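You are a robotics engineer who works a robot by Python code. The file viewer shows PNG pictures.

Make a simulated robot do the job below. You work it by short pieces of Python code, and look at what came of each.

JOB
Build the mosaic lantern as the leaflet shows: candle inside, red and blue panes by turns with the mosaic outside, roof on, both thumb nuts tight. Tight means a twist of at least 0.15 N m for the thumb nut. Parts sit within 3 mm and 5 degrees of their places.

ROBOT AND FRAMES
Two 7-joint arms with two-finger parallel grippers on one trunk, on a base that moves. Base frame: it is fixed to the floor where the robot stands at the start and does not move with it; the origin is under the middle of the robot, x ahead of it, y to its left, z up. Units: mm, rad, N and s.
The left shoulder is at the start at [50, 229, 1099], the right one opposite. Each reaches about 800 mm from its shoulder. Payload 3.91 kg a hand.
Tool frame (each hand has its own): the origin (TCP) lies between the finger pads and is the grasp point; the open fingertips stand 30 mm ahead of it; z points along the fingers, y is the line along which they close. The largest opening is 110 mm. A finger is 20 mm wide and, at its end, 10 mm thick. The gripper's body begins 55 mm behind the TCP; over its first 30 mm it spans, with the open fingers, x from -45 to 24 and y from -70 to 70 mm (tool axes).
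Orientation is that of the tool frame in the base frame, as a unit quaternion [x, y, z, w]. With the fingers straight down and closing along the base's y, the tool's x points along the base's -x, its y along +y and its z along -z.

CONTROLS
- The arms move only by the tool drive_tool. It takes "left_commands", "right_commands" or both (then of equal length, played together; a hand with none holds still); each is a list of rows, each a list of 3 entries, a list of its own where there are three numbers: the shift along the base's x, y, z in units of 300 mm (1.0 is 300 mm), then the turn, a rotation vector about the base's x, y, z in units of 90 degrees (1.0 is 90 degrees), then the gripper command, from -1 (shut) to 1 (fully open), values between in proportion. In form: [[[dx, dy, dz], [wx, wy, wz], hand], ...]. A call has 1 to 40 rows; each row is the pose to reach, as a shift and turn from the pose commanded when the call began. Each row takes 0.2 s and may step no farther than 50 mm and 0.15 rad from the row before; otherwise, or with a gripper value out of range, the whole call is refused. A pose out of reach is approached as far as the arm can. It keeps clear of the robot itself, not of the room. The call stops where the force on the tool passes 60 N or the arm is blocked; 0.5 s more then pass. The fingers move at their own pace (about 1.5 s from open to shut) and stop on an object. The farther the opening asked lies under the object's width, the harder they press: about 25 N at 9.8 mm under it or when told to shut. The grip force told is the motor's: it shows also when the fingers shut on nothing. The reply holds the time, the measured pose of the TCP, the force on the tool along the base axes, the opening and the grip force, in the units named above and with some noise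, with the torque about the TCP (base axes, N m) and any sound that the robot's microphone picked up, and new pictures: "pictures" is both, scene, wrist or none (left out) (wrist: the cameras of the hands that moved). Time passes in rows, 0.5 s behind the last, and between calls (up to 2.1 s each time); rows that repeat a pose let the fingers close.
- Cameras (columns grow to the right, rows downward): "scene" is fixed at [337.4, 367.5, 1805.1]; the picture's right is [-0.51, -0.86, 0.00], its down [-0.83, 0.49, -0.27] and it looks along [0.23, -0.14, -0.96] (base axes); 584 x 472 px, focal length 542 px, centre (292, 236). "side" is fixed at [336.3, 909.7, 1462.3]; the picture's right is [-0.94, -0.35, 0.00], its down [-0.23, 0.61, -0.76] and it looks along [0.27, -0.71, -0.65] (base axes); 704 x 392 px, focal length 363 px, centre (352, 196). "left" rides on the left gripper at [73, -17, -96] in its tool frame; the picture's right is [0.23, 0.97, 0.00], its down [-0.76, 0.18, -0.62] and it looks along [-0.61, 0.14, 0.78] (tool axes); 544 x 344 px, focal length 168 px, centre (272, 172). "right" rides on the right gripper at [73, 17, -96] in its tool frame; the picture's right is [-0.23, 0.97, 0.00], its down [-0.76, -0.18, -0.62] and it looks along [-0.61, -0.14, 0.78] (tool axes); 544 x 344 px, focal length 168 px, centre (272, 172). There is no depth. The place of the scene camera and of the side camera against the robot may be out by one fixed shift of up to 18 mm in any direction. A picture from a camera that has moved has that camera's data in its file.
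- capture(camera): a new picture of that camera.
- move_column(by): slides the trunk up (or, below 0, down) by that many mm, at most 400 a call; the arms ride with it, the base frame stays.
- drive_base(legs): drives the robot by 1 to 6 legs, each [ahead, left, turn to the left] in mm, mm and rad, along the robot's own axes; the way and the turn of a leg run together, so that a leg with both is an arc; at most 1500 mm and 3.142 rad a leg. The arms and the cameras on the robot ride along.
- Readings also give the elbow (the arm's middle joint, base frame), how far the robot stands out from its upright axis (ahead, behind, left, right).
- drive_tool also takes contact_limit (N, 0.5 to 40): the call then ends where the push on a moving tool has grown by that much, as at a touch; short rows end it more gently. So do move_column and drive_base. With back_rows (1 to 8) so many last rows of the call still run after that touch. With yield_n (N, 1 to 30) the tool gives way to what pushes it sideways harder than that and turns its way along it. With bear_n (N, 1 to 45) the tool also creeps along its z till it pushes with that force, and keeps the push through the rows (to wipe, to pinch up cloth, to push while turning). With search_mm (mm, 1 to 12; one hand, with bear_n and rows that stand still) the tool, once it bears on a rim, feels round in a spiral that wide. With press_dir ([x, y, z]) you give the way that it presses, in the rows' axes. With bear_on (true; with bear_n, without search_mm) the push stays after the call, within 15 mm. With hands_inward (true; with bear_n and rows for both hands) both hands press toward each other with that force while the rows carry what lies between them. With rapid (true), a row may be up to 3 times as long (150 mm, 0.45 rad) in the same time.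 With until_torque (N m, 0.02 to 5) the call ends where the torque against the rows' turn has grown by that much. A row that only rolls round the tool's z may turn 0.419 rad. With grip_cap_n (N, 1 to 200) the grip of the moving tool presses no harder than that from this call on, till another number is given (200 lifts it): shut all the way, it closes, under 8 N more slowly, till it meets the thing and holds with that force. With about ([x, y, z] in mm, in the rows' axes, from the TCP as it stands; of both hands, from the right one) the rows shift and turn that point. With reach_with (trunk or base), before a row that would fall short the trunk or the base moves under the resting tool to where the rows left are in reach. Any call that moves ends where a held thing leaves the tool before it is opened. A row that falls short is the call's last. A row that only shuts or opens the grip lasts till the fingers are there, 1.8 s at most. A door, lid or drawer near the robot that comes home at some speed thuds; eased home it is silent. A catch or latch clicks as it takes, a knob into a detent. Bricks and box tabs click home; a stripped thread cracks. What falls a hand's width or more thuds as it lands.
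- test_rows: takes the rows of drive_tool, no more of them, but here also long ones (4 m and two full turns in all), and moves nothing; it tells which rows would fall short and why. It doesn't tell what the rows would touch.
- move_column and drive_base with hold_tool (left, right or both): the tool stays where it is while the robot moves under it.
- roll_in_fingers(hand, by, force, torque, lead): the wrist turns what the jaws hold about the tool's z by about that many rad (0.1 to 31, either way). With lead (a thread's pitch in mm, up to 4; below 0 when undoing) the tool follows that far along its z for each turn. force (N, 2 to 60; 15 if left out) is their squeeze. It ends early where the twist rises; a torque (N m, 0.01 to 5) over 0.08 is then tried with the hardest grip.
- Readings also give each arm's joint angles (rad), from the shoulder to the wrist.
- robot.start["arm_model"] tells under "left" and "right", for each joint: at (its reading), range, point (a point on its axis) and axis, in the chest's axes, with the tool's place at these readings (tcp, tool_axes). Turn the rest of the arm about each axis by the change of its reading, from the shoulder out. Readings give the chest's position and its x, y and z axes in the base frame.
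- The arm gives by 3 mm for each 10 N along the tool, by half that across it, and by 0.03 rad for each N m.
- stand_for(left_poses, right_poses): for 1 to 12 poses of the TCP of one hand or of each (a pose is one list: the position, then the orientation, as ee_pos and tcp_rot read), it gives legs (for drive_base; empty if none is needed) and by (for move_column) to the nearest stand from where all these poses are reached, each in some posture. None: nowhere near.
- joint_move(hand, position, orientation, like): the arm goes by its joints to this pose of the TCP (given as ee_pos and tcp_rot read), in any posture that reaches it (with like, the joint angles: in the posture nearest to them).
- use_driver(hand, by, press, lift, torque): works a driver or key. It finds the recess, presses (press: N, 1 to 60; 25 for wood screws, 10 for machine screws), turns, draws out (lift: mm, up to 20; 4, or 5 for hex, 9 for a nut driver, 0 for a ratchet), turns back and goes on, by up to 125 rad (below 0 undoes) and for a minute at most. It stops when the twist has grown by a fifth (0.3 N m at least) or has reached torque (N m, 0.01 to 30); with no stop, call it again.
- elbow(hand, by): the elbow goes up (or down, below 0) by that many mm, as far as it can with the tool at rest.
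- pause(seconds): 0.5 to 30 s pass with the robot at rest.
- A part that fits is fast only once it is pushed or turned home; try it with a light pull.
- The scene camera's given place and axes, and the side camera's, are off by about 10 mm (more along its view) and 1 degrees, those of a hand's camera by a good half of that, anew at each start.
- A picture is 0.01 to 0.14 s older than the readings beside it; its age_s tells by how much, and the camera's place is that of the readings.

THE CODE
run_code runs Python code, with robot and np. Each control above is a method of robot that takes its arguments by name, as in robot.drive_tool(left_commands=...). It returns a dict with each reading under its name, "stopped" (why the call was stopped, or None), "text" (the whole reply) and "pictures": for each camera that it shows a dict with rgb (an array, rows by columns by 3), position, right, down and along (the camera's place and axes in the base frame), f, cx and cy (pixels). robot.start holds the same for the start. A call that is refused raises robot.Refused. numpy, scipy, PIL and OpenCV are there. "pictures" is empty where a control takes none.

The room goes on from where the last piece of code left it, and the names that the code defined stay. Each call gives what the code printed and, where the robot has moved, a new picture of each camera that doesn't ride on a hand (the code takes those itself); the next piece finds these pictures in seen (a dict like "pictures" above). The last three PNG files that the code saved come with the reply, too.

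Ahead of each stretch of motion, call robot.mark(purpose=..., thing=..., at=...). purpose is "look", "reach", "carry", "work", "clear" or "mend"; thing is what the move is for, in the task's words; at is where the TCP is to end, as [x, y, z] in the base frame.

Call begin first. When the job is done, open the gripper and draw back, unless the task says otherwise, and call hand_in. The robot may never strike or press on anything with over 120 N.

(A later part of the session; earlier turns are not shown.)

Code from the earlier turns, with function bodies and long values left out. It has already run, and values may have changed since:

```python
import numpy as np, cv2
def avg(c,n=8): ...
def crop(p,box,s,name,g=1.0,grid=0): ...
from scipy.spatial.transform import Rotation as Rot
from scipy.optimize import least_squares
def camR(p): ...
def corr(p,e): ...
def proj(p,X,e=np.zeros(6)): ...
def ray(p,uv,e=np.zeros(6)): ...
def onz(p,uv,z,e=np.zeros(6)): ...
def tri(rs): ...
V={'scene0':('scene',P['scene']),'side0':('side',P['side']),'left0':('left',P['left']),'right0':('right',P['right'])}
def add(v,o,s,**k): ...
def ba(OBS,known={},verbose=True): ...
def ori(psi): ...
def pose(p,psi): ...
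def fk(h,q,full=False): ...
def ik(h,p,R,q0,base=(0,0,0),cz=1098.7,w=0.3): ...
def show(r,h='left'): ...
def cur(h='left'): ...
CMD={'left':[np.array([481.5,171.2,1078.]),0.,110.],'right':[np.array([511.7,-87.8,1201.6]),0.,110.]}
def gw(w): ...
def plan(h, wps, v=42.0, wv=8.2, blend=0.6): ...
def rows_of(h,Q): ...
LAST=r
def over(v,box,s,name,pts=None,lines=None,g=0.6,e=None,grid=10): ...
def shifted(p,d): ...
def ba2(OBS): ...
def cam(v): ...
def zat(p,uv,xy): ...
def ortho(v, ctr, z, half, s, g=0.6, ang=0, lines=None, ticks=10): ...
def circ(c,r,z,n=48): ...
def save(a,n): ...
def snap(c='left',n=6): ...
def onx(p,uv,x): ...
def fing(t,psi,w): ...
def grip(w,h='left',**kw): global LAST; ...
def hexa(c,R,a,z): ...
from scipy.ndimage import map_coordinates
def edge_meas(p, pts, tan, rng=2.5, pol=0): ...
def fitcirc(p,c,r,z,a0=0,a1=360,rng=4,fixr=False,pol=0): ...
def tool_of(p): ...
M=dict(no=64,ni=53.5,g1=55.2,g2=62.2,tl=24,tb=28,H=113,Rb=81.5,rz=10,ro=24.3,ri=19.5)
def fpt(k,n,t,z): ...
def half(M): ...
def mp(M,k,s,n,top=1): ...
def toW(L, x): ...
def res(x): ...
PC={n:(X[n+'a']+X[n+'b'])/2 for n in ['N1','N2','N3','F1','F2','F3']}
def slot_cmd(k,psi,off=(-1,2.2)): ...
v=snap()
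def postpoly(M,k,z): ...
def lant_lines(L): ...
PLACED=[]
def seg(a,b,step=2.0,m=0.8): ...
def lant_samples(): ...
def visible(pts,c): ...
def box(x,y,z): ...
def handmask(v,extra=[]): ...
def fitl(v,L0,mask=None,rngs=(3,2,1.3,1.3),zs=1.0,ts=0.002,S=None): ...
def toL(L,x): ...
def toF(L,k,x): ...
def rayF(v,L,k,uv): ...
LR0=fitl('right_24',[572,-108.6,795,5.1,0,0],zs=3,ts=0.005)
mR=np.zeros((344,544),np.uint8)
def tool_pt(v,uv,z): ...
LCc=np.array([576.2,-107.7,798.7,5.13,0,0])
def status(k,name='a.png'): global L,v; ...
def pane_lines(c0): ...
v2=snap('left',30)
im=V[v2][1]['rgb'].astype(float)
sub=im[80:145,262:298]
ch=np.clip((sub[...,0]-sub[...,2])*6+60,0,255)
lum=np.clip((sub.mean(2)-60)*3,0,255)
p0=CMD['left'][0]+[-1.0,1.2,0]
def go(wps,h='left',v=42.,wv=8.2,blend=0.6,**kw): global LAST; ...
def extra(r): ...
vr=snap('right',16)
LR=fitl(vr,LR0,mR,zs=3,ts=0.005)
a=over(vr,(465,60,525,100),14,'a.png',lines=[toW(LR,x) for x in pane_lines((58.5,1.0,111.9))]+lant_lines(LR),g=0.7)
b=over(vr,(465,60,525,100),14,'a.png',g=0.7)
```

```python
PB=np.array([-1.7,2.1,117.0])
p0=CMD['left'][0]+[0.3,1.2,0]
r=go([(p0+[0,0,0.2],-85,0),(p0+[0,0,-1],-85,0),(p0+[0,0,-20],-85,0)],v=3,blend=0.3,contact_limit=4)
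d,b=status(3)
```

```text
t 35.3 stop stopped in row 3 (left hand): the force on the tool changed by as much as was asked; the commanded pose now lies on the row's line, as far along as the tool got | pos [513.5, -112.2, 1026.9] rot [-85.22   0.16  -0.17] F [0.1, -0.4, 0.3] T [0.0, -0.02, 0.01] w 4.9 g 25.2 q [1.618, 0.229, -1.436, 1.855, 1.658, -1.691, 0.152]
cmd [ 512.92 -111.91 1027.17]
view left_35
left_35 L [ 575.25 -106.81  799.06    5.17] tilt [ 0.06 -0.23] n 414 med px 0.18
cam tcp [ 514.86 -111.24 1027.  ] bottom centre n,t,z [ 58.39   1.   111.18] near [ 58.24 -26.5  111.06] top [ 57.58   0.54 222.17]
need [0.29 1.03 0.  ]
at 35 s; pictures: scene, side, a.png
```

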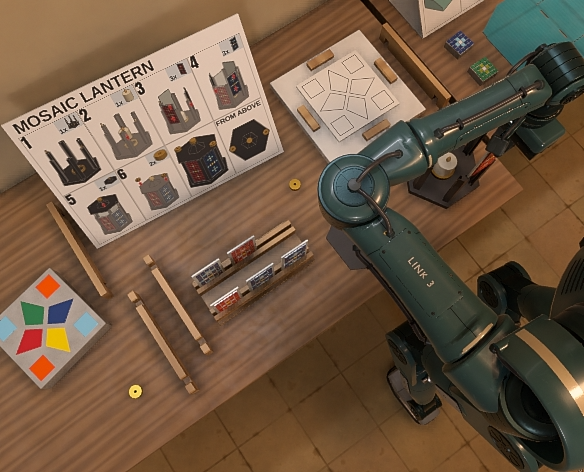

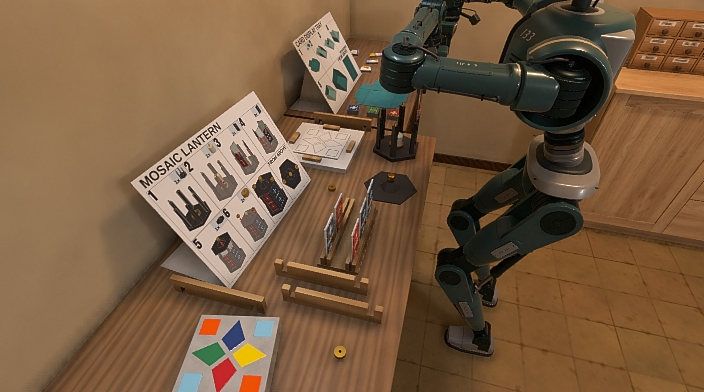

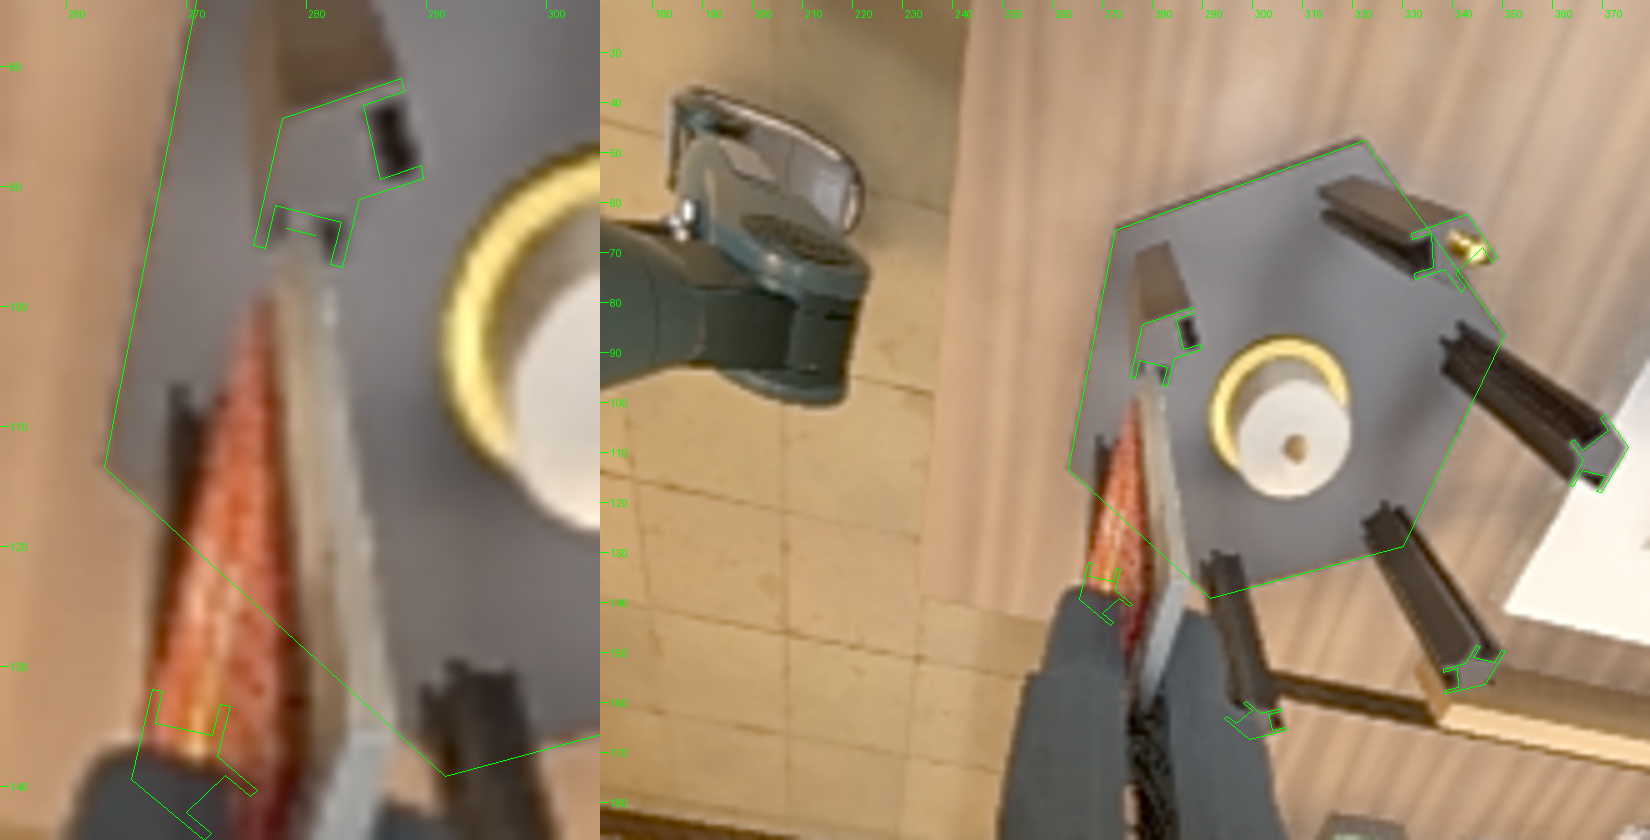

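```python
robot.mark(purpose='mend',thing='red pane',at=[513,-110.5,1029])
p0=CMD['left'][0]+[0.2,1.5,1.8]
r=go([(p0,-85,0)],v=3,blend=0.3)
d,b=status(3)
vr=snap('right',16); LR=fitl(vr,LR0,mR,zs=3,ts=0.005)
a=over(vr,(465,60,525,100),14,'b.png',lines=[toW(LR,x) for x in pane_lines(b)]+lant_lines(LR),g=0.7); b_=over(vr,(465,60,525,100),14,'b.png',g=0.7); save(np.vstack([a,b_]),'b.png')
def chroma(vv):
    sub=V[vv][1]['rgb'].astype(float)[85:145,265:295]; ch=np.clip((sub[...,0]-sub[...,2])/(sub.mean(2)+10)*400+30,0,255)
    o=cv2.cvtColor(cv2.resize(ch.astype(np.uint8),None,fx=12,fy=12,interpolation=cv2.INTER_CUBIC),cv2.COLOR_GRAY2RGB); o[::60,::3]=(0,255,0); o[::3,::60]=(0,255,0); return o
save(np.hstack([chroma(x) for x in ['left_29','left_32','left_33',v]]),'c.png')
```

```text
t 36.1 stop None | pos [514.8, -108.4, 1028.8] rot [-85.22   0.16  -0.17] F [0.0, -0.7, -1.3] T [-0.01, -0.04, 0.02] w 4.9 g 25.2 q [1.62, 0.237, -1.435, 1.861, 1.662, -1.695, 0.148]
cmd [ 513.12 -110.41 1028.97]
view left_36
left_36 L [ 574.98 -107.63  798.96    5.12] tilt [ 0.17 -0.22] n 411 med px 0.18
cam tcp [ 515.27 -109.85 1028.3 ] bottom centre n,t,z [ 57.66  -1.56 112.58] near [ 57.52 -29.06 112.47] top [ 56.68  -1.97 223.57]
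need [-0.2  -1.59  0.  ]
view right_37
right_37 L [ 573.05 -108.04  797.52    5.17] tilt [-0.08  0.11] n 476 med px 0.18
at 36 s; pictures: scene, side, a.png, b.png, c.png
```

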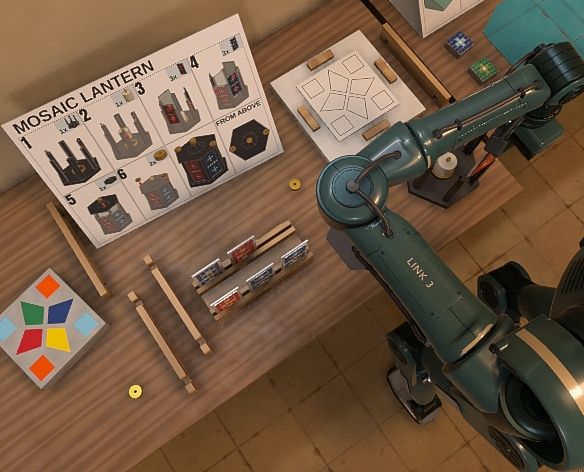

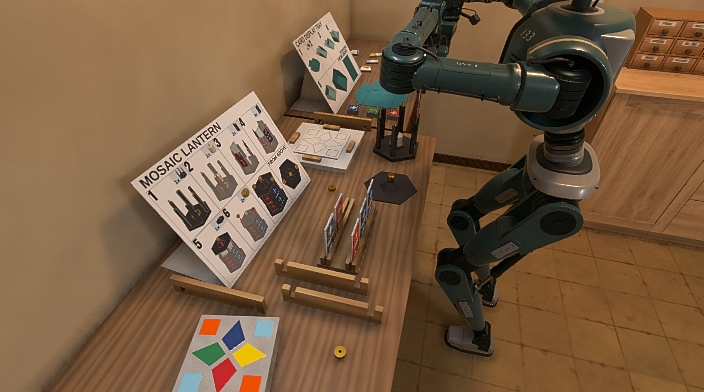

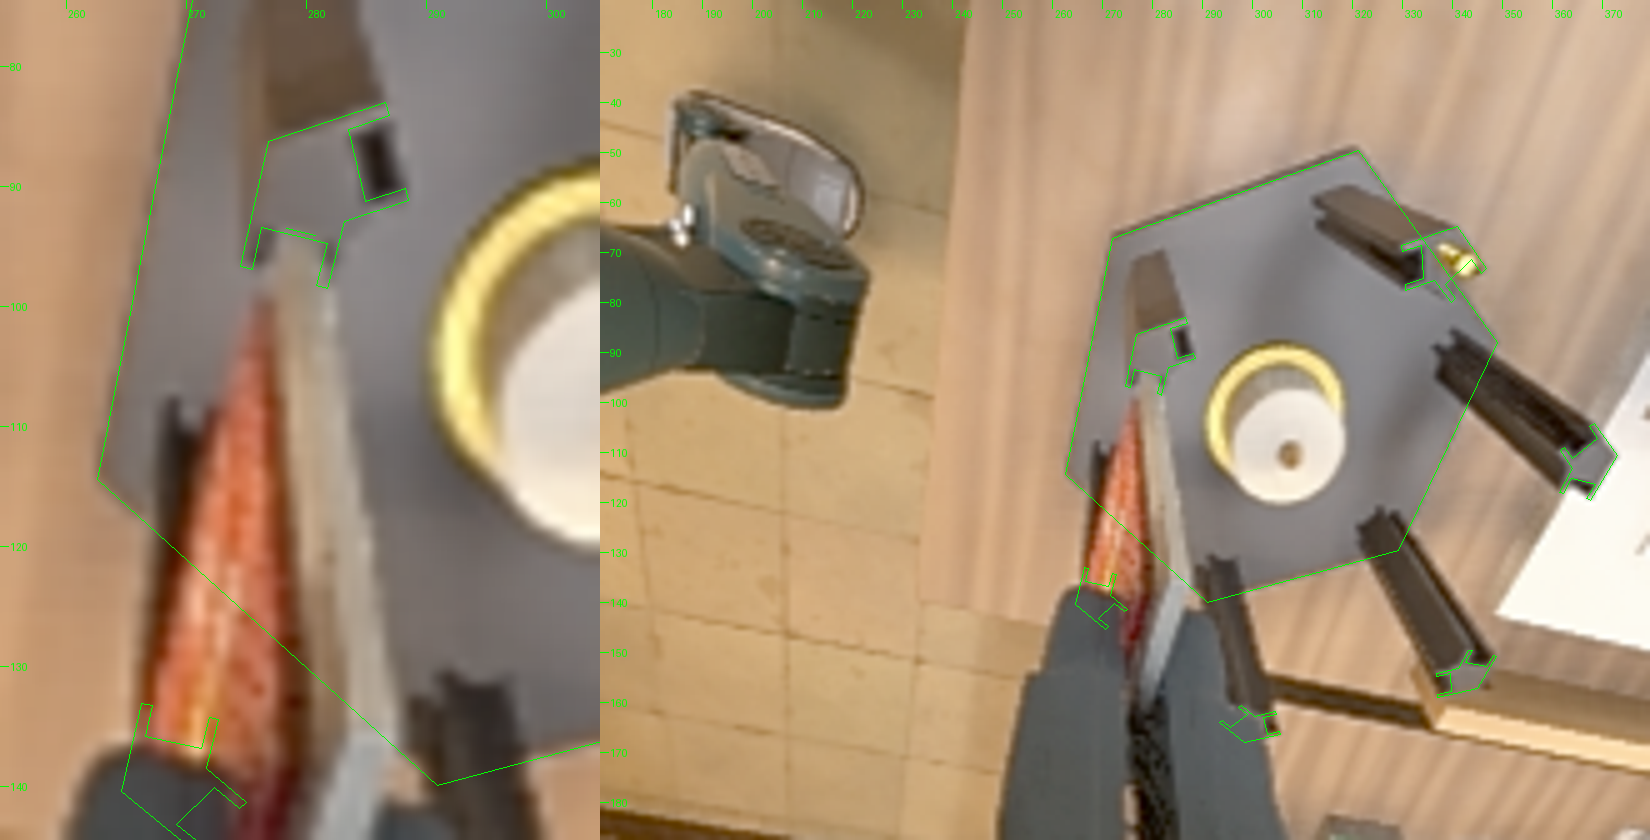

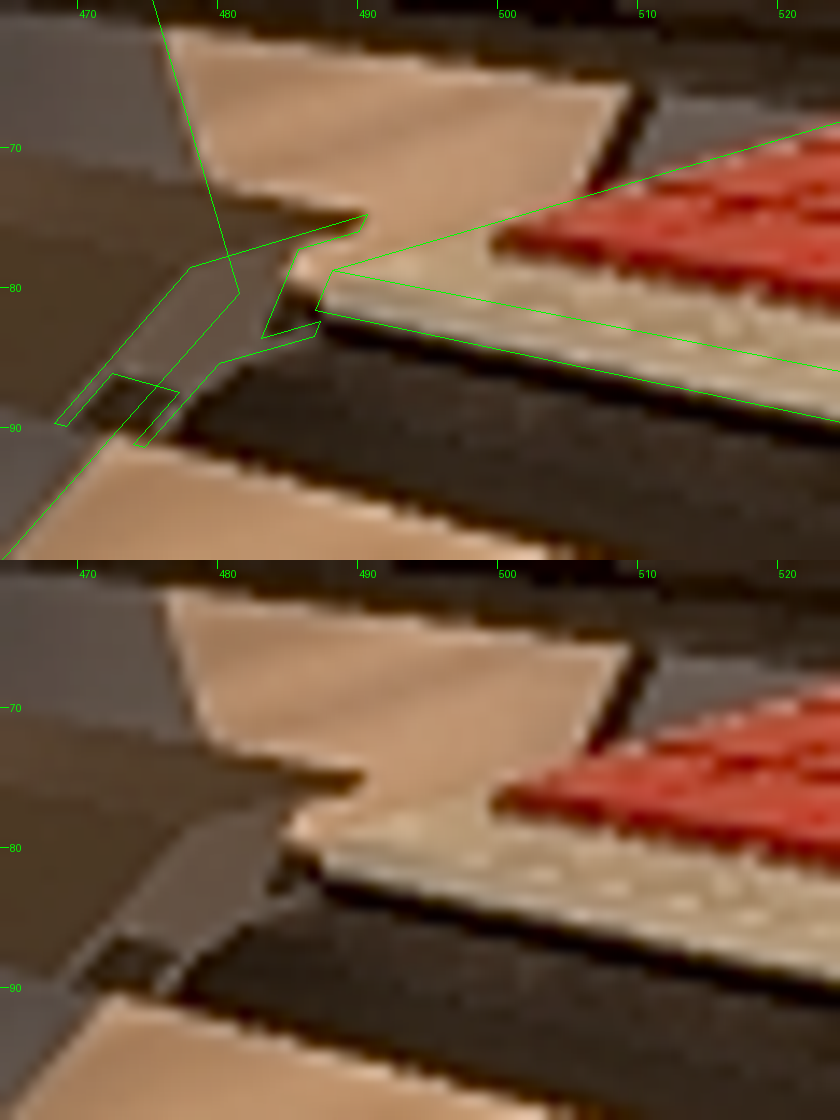

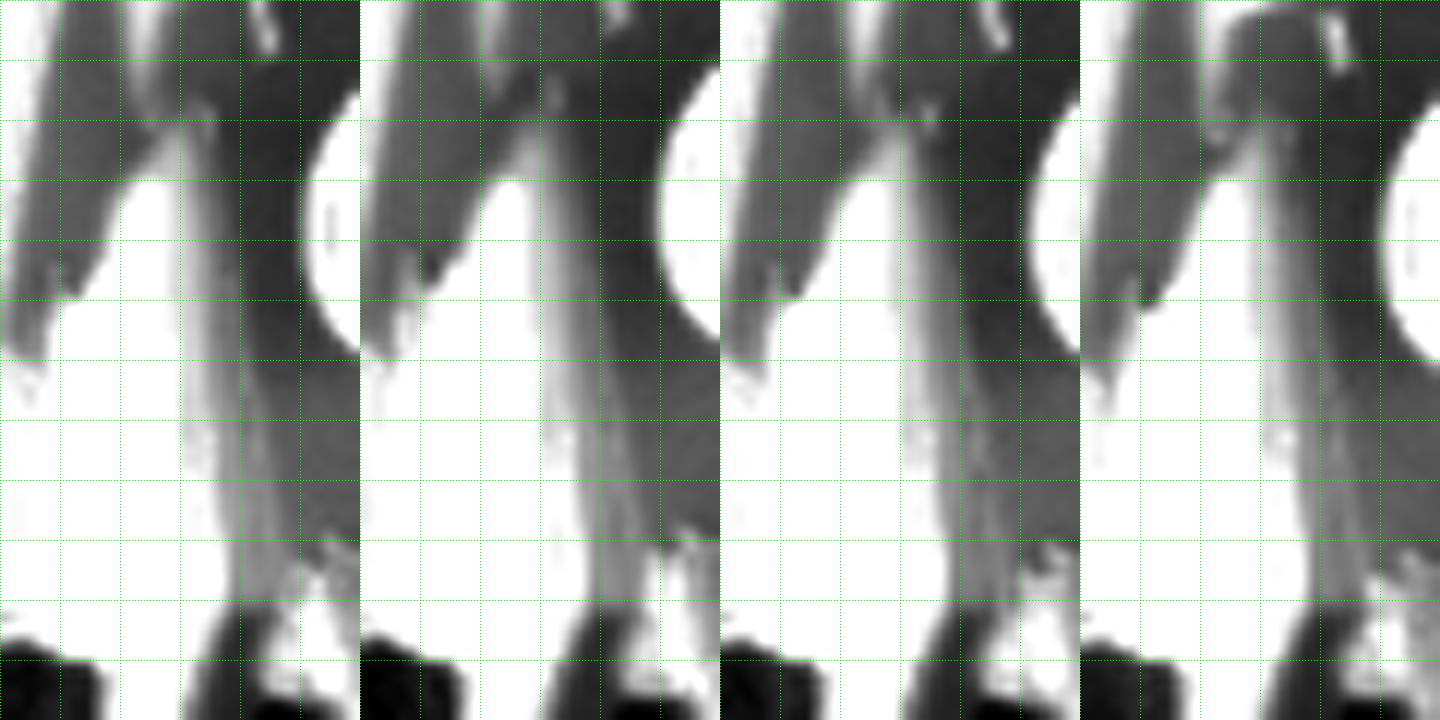

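```python
def rowsgo(Q,h='left',**kw):
    global LAST
    q=np.array([np.r_[p,s,w] for p,s,w in Q],float); K=np.vstack([np.r_[CMD[h][0],CMD[h][1],CMD[h][2]],q]); r=robot.drive_tool(**{h+'_commands':rows_of(h,q)},**kw); LAST=r
    CMD[h]=[q[-1,:3].copy(),q[-1,3],q[-1,4]]
    if r['stopped']:
        D=np.vstack([np.linspace(a,b,30) for a,b in zip(K[1:-1],K[2:])]); j=np.abs(D[:,2]-r[h+'_ee_pos'][2]).argmin(); CMD[h]=[D[j,:3].copy(),D[j,3],D[j,4]]
    show(r,h); extra(r); print('cmd',CMD[h][0]); return r
robot.mark(purpose='carry',thing='red pane',at=[513,-111.8,915])
p0=CMD['left'][0]+[-0.2,-1.4,0]
r=rowsgo([(p0+[0,0,z],-85,0) for z in (0,-0.2,-2,-5,-9,-14,-19)],contact_limit=4)
d,b=status(3)
```

```text
t 38.0 stop None | pos [514.3, -110.0, 1008.3] rot [-85.13   0.07  -0.25] F [1.7, 0.3, -0.2] T [0.0, -0.1, 0.07] w 4.9 g 24.5 q [1.587, 0.236, -1.464, 1.871, 1.618, -1.669, 0.154]
cmd [ 512.92 -111.81 1009.97]
view left_38
left_38 L [ 575.65 -106.69  798.88    5.15] tilt [ 0.06 -0.24] n 403 med px 0.18
cam tcp [ 515.1  -109.87 1008.97] bottom centre n,t,z [58.3  -0.28 93.35] near [ 58.17 -27.78  93.26] top [ 57.63  -0.66 204.35]
need [ 0.33 -0.26  0.  ]
at 38 s; pictures: scene, side, a.png
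```

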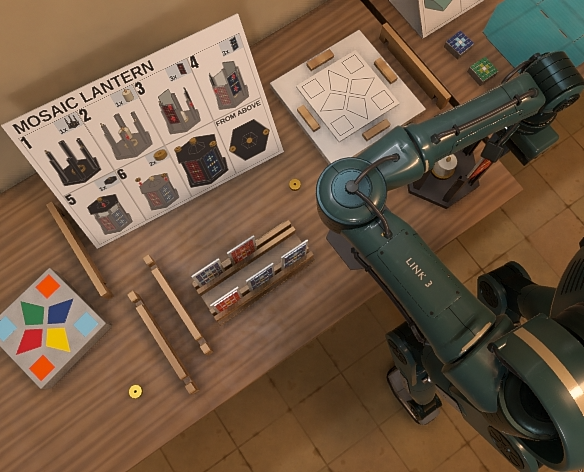

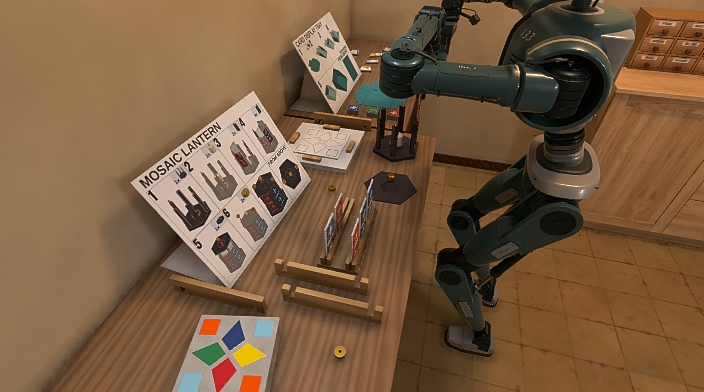

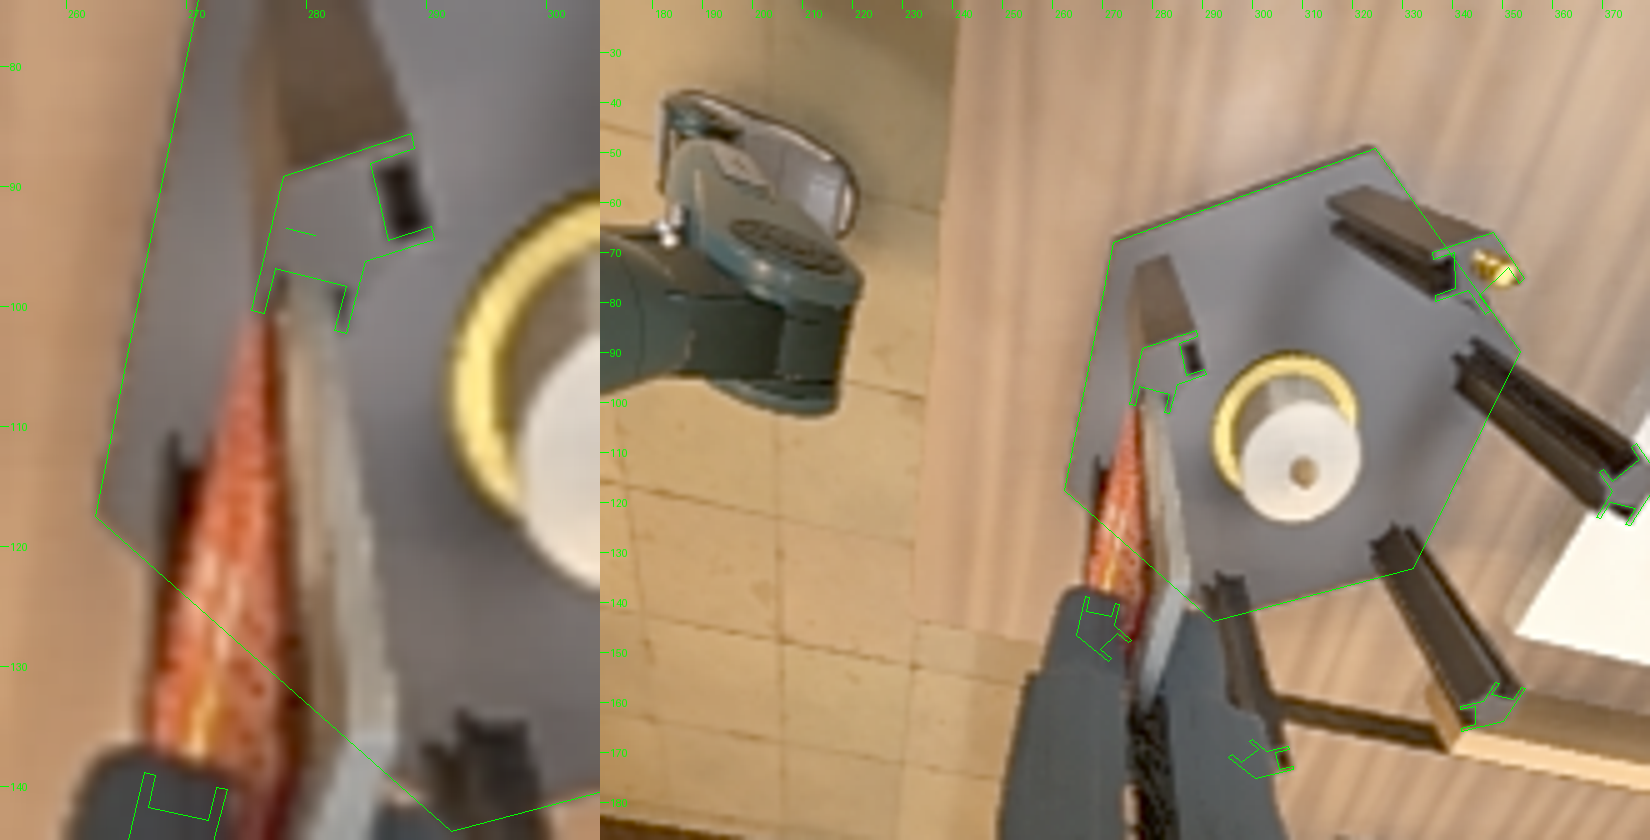

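```python
p0=CMD['left'][0]+[0.6,-0.1,0]
r=go([(p0+[0,0,-8],-85,0),(p0+[-0.2,0,-97],-85,0)],v=5,blend=0.3,contact_limit=7)
d,b=status(3)
```

```text
t 43.1 stop stopped in row 21 (left hand): the force on the tool changed by as much as was asked; the commanded pose now lies on the row's line, as far along as the tool got | pos [514.4, -111.3, 916.4] rot [-85.06   0.    -0.  ] F [-0.3, -2.3, 0.3] T [0.0, 0.04, 0.03] w 4.9 g 25.2 q [1.428, 0.239, -1.607, 1.859, 1.417, -1.543, 0.141]
cmd [ 513.32 -111.91  916.4 ]
view left_39
left_39 L [ 575.06 -107.84  798.11    5.01] tilt [ 0.06 -0.18] n 339 med px 0.18
cam tcp [ 515.24 -110.68  914.49] bottom centre n,t,z [57.57 -0.59 -0.44] near [ 57.49 -28.09  -0.48] top [ 57.38  -0.77 110.56]
need [-0.38 -0.62  0.  ]
at 43 s; pictures: scene, side, a.png
```

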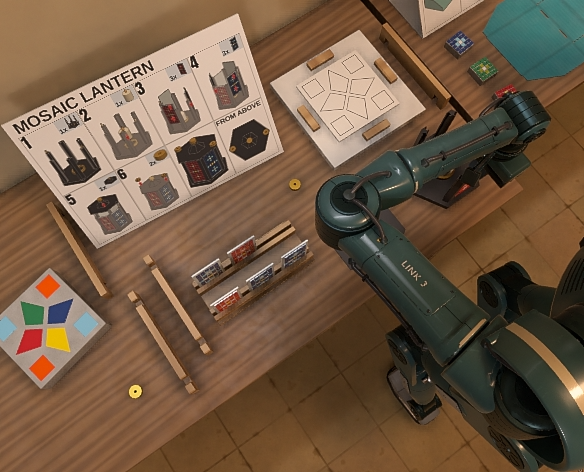

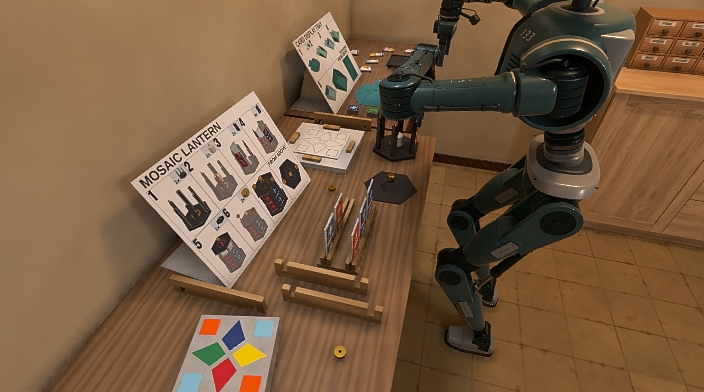

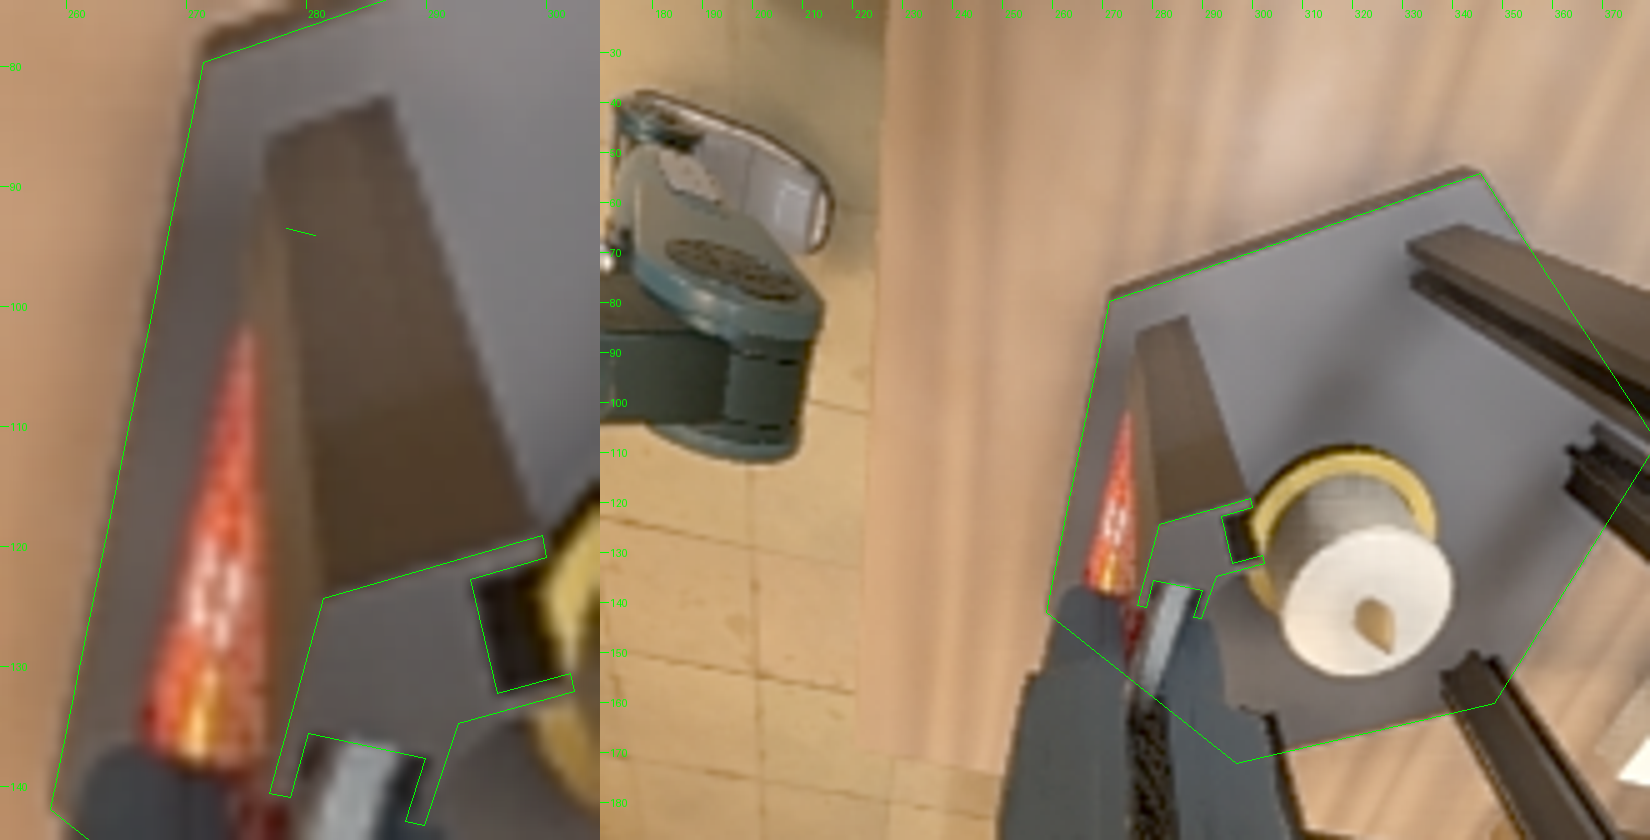

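```python
def pane_top(v,c0,z=900.5):
    p=cam(v); x=np.array([c0[0],c0[1],5.05])
    S=np.vstack([seg((1.6,-27.5,0),(1.6,27.5,0),3,2),seg((-1.6,-27.5,0),(-1.6,27.5,0),3,2)]+[np.array([[a,s*27.6,0,1,0,0]]) for s in (-1,1) for a in (-.3,0,.3)])
    f=lambda x:toW(np.r_[x[0],x[1],z,x[2],0,0],S[:,:3])
    best=None
    for dx in np.arange(-4,4.1,1):
        xx=x+[dx,0,0]; uv=proj(p,toW(np.r_[xx[0],xx[1],z,xx[2],0,0],np.c_[np.zeros(20),np.linspace(-24,24,20),np.zeros(20)]))-0.5
        sc=map_coordinates(p['rgb'][...,2].astype(float),uv.T[::-1],order=1).mean()
        if best is None or sc>best[0]: best=(sc,xx)
    x=best[1]
    for g in (3,1.5,1.2):
        tan=Rot.from_euler('z',x[2],degrees=True).apply(S[:,3:]); uv,n,w=edge_meas(p,f(x),tan,min(g,1.5)); uv2,n2,w2=edge_meas(p,f(x),tan,g); uv[-6:]=uv2[-6:]; w[-6:]=w2[-6:]; k=w>0.03
        s=least_squares(lambda x:((proj(p,f(x))-uv)*n).sum(1)[k],x,loss='cauchy',f_scale=0.4); x=s.x
    print('pane top',x,k.sum(),np.median(np.abs(s.fun)).round(2))
    return x,toW(np.r_[x[0],x[1],z,x[2],0,0],np.array([(1.5,27.5,0),(1.5,-27.5,0),(-1.5,-27.5,0),(-1.5,27.5,0),(1.5,27.5,0)]))
def release_and_hover(kdone,n,col,psi=-85):
    global v
    p,s,w=CMD['left']
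    robot.mark(purpose='clear',thing='pane',at=[p[0],p[1],985])
    grip(20); PLACED.append(kdone)
    xy=PC[n][:2]+([-4.6,0] if psi<0 else [-2.6,0])
    robot.mark(purpose='reach',thing=col+' pane',at=[xy[0],xy[1],907])
    r=go([((p[0],p[1],985),s,22),((*xy,985),psi,24),((*xy,942),psi,24)],v=42)
    v=snap(); t,Rt=tool_of(V[v][1]); x,q=pane_top(v,PC[n]); print('cam tcp',t,'pane in tool',Rt.T@(np.r_[x[:2],900.5]-t))
    save(ortho(v,t,900.5,(50,25),10,g=1,ang=5,lines=[q]),'b.png')
    return x,t,Rt
x,t,Rt=release_and_hover(3,'F2','red')
vr=snap('right'); crop(V[vr][1],(370,30,544,170),5,'c.png',0.6,10)
```

```text
t 43.7 stop None | pos [514.5, -108.8, 915.8] rot [-84.97   0.    -0.  ] F [0.6, -0.2, 0.7] T [-0.05, 0.02, 0.02] w 20.0 g 0.2 q [1.428, 0.243, -1.607, 1.864, 1.417, -1.543, 0.141]
  >> left_mean force: [-0.02, -0.92, -0.05]
  >> right_mean force: [0.07, 0.13, 0.09]
t 47.1 stop None | pos [602.3, 328.5, 940.2] rot [-85.06   0.08  -0.08] F [-0.5, 0.0, -0.2] T [-0.01, 0.02, 0.01] w 22.8 g 0.1 q [1.44, 1.274, -1.503, 1.672, 1.529, -1.518, -1.086]
cmd [601.77 325.95 942.  ]
view left_40
pane top [606.5  327.44   5.05] 30 0.21
cam tcp [602.63 329.13 941.11] pane in tool [-1.94  3.78 40.6 ]
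view right_41
at 47 s; pictures: scene, side, b.png, c.png
```

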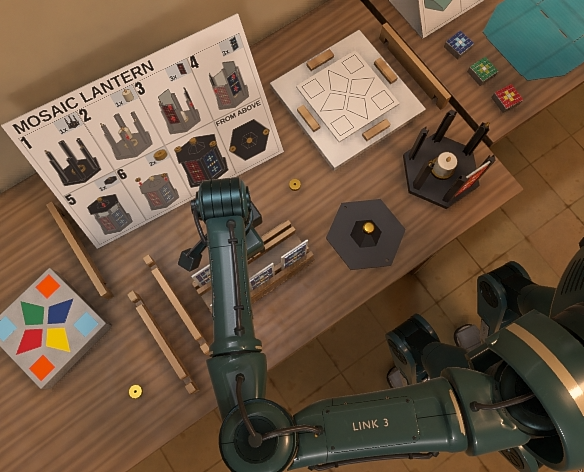

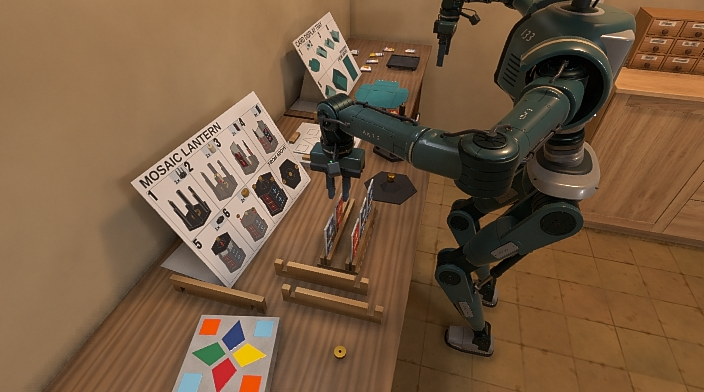

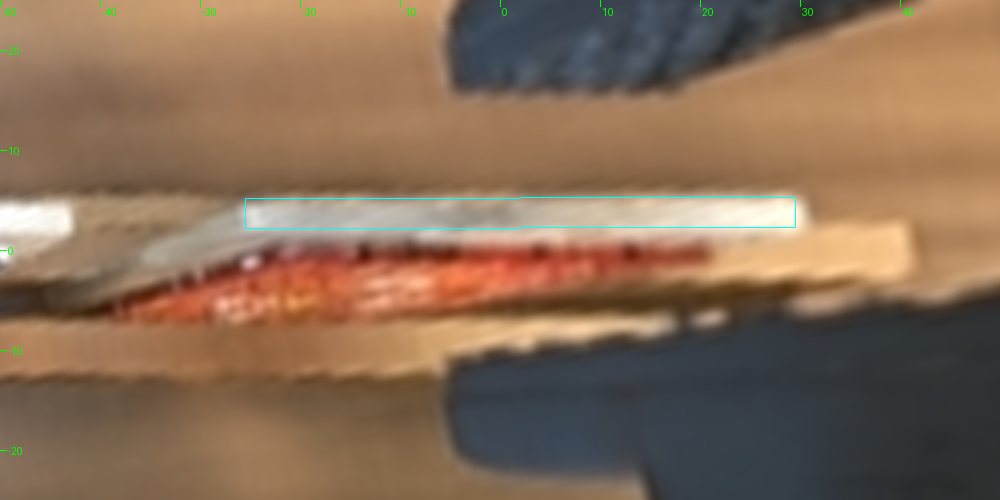

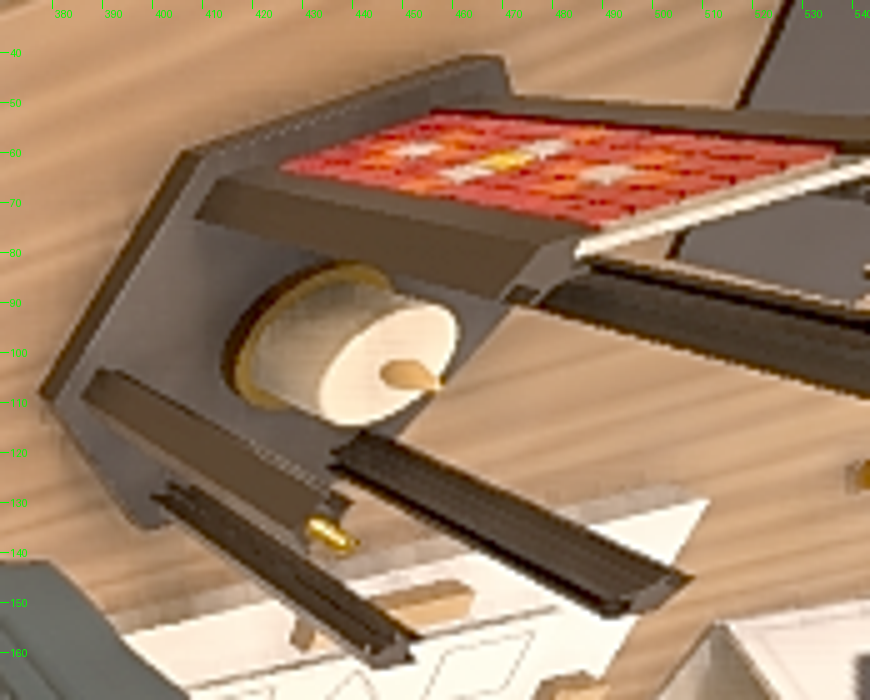

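```python
x_,q_=pane_top('left_25',PC['F3']); t_,R_=tool_of(V['left_25'][1]); REF=R_.T@(np.r_[x_[:2],900.5]-t_); print('ref',REF)
def bias(n=3):
    vs=[k for k in V if k.startswith('left_')][-n:]; return np.mean([tool_of(V[k][1])[0]-V[k][1]['cmd'][0] for k in vs],0)
def pick_and_hover(x,t,Rt,k,psi2,col,side=1):
    global PB,v
    p,psi,w=CMD['left']; yo=1.0+0.9*side
    d=Rt@(Rt.T@(np.r_[x[:2],900.5]-t)-[0,yo,0]); xy=p[:2]+d[:2]; zg=907-np.clip(bias()[2],-2,2)
    go([((*xy,925),psi,21),((*xy,zg),psi,18)],v=20)
    v0=snap(); t0,R0_=tool_of(V[v0][1]); x0,q=pane_top(v0,x); it=R0_.T@(np.r_[x0[:2],900.5]-t0); print('in tool',it)
    im0=ortho(v0,t0,900.5,(50,15),10,g=1,ang=5,lines=[q])
    if abs(it[0])>4 or abs(it[1]-yo)>3: save(im0,'b.png'); print('NOT GRIPPED'); return
    r=grip(0); v1=snap(); save(np.vstack([im0,ortho(v1,t0,900.5,(50,15),10,g=1,ang=5,lines=[q])]),'b.png')
    if not 3.5<r['left_width']<6.5: print('BAD GRIP'); return
    PB=np.array([it[0]-REF[0]-1.7,yo+0.2,117+it[2]-REF[2]]); b=bias(); print('PB',PB,'bias',b)
    c=toW(LCc,fpt(k,58,0,M['H']+5)); tg=c-ori(psi2).apply(PB)-b
    robot.mark(purpose='carry',thing=col+' pane',at=[tg[0],tg[1],916])
    mid=(xy+tg[:2])/2
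    go([((*xy,965),psi,0),((*xy,1035),psi,0),((*(0.65*xy+0.35*tg[:2]),1062),psi+0.35*(psi2-psi),0),((*tg[:2],1062),psi2,0),(tg,psi2,0)],v=38)
    out=status(k); save(np.hstack([chroma(x) for x in ['left_32',v]]),'c.png'); return out
LCc=np.array([575.6,-107.5,798.7,5.13,0,0])
d,b=pick_and_hover(x,t,Rt,5,35.1,'red')
```

```text
pane top [612.63 254.44   4.53] 39 0.25
ref [-0.43  0.51  6.34]
t 48.2 stop None | pos [604.8, 327.8, 905.9] rot [-85.06   0.08  -0.08] F [-0.4, 0.7, -0.1] T [0.0, 0.01, 0.05] w 18.3 g 0.0 q [1.374, 1.253, -1.524, 1.646, 1.501, -1.436, -1.086]
cmd [603.76 324.1  908.27]
view left_42
pane top [606.29 328.57   4.83] 39 0.29
in tool [0.48 0.96 6.58]
t 48.7 stop None | pos [604.1, 327.2, 906.3] rot [-85.06  -0.01  -0.16] F [-0.1, -0.3, -0.1] T [0.02, -0.03, 0.06] w 4.7 g 25.3 q [1.374, 1.253, -1.524, 1.651, 1.499, -1.436, -1.082]
  >> left_mean force: [0.28, -0.29, 0.06]
  >> right_mean force: [-0.16, 0.17, 0.12]
view left_43
PB [ -0.78   2.1  117.24] bias [ 0.96  3.38 -1.59]
t 53.1 stop None | pos [611.8, -158.1, 1034.1] rot [35.02  0.14  0.07] F [0.5, -0.2, -0.1] T [-0.03, 0.02, 0.01] w 4.6 g 25.3 q [1.682, 0.024, -1.515, 1.326, 1.667, -1.658, 1.923]
cmd [ 608.58 -160.48 1034.41]
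view left_44
left_44 L [ 573.41 -107.5   799.34    5.07] tilt [ 0.11 -0.01] n 403 med px 0.19
cam tcp [ 613.36 -158.22 1034.27] bottom centre n,t,z [ 61.89   4.52 117.77] near [ 61.9  -22.98 117.8 ] top [ 62.01   4.63 228.77]
need [-5.94  0.59  0.  ]
at 53 s; pictures: scene, side, b.png, a.png, c.png
```

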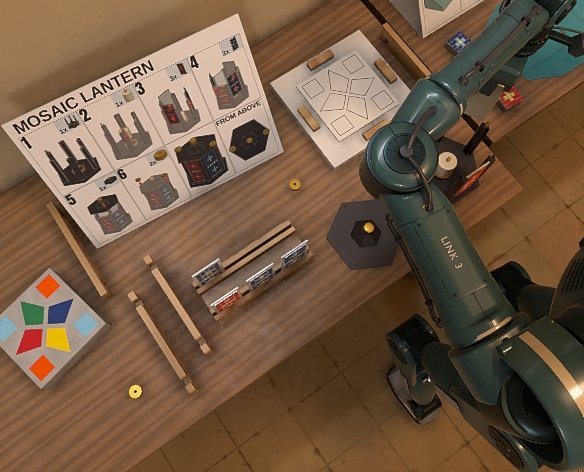

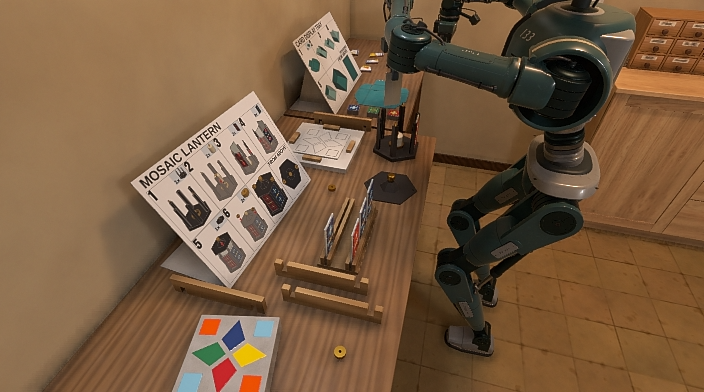

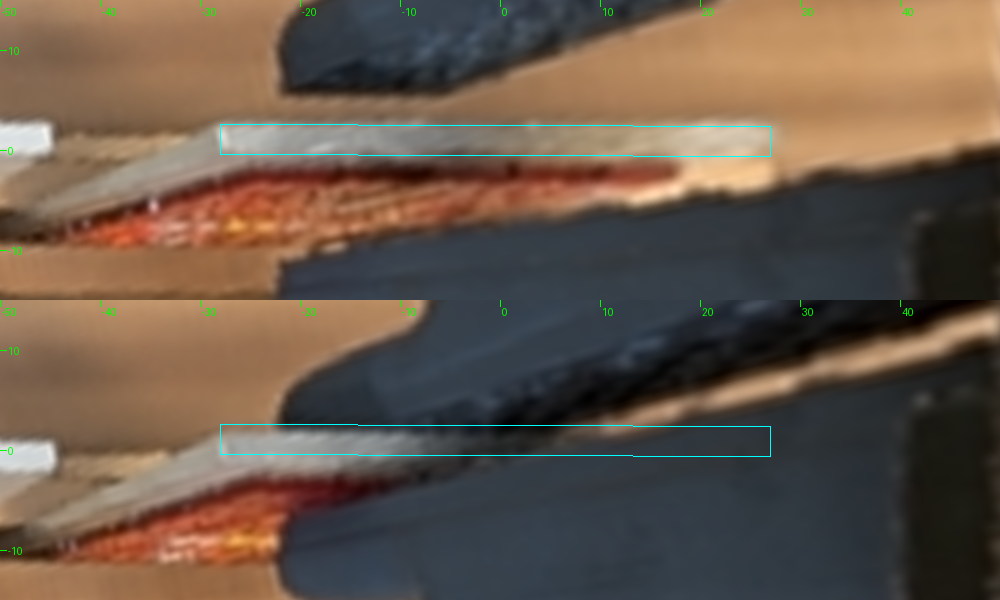

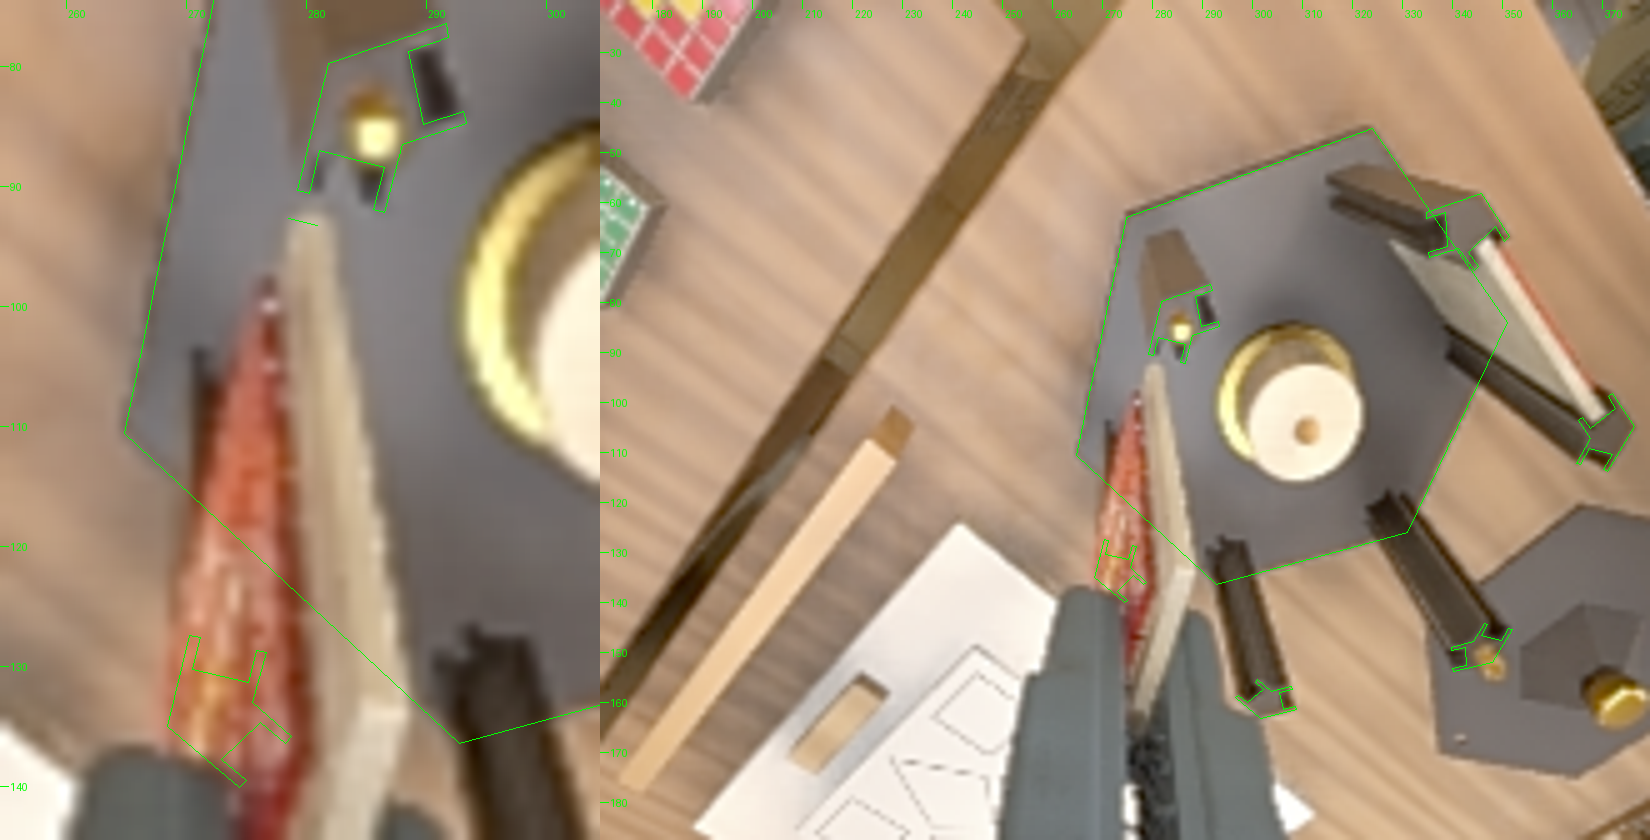

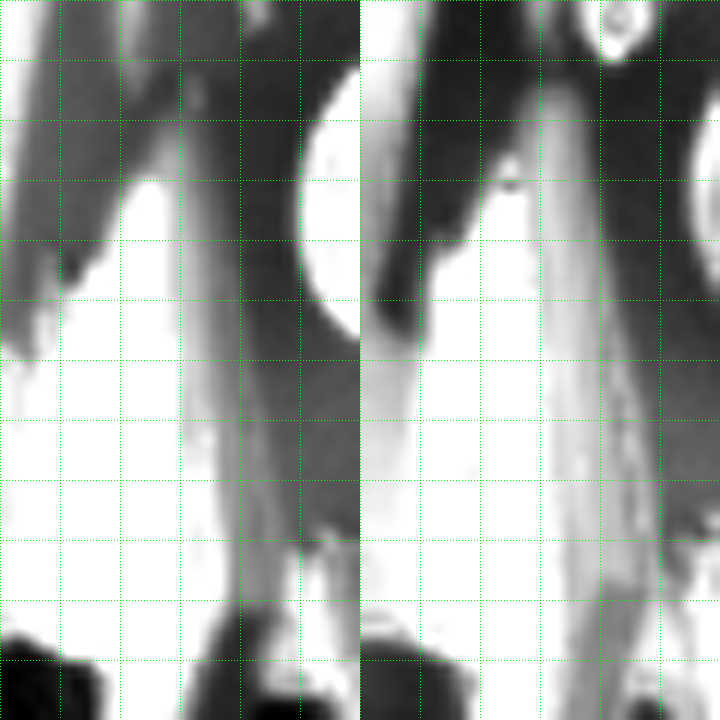

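```python
def setPB(bot,top):
    global PB
    a=tool_pt(v,bot,PB[2]); c=tool_pt(v,top,PB[2]-110.5); print('bottom',a,'top',c)
    PB=np.array([0.6*a[0]+0.4*c[0]-27.6,0.6*a[1]+0.4*c[1],PB[2]]); print('PB',PB)
print('first pane',tool_pt(v,(280.4,94.2),117),tool_pt(v,(285.9,136.1),6.5))
setPB((281.4,92.5),(287.1,133.9))
d,b=status(5)
r=go([(CMD['left'][0]+d+[0,0,114.5-b[2]],35.1,0)],v=5)
d,b=status(5)
```

```text
first pane [ 26.03   2.43 117.  ] [25.92  1.72  6.5 ]
bottom [ 28.07   3.12 117.24] top [27.54  2.1   6.74]
PB [  0.26   2.72 117.24]
view left_45
left_45 L [ 573.4  -107.51  799.38    5.08] tilt [ 0.11 -0.  ] n 405 med px 0.18
cam tcp [ 613.36 -158.22 1034.27] bottom centre n,t,z [ 61.27   3.47 117.74] near [ 61.27 -24.03 117.76] top [ 61.39   3.56 228.74]
need [-4.72  0.68  0.  ]
t 54.0 stop None | pos [607.0, -158.2, 1029.8] rot [34.91  0.14  0.07] F [0.9, -0.2, -0.5] T [-0.05, 0.0, 0.0] w 4.6 g 24.7 q [1.676, 0.033, -1.517, 1.354, 1.663, -1.651, 1.939]
cmd [ 603.86 -159.81 1031.17]
view left_46
left_46 L [ 573.48 -106.71  798.09    5.23] tilt [0.14 0.13] n 387 med px 0.18
cam tcp [ 609.72 -156.89 1028.86] bottom centre n,t,z [ 58.3    0.18 113.74] near [ 58.17 -27.32 113.77] top [ 58.4    0.3  224.74]
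need [-0.31  0.14  0.  ]
at 54 s; pictures: scene, side, a.png
```

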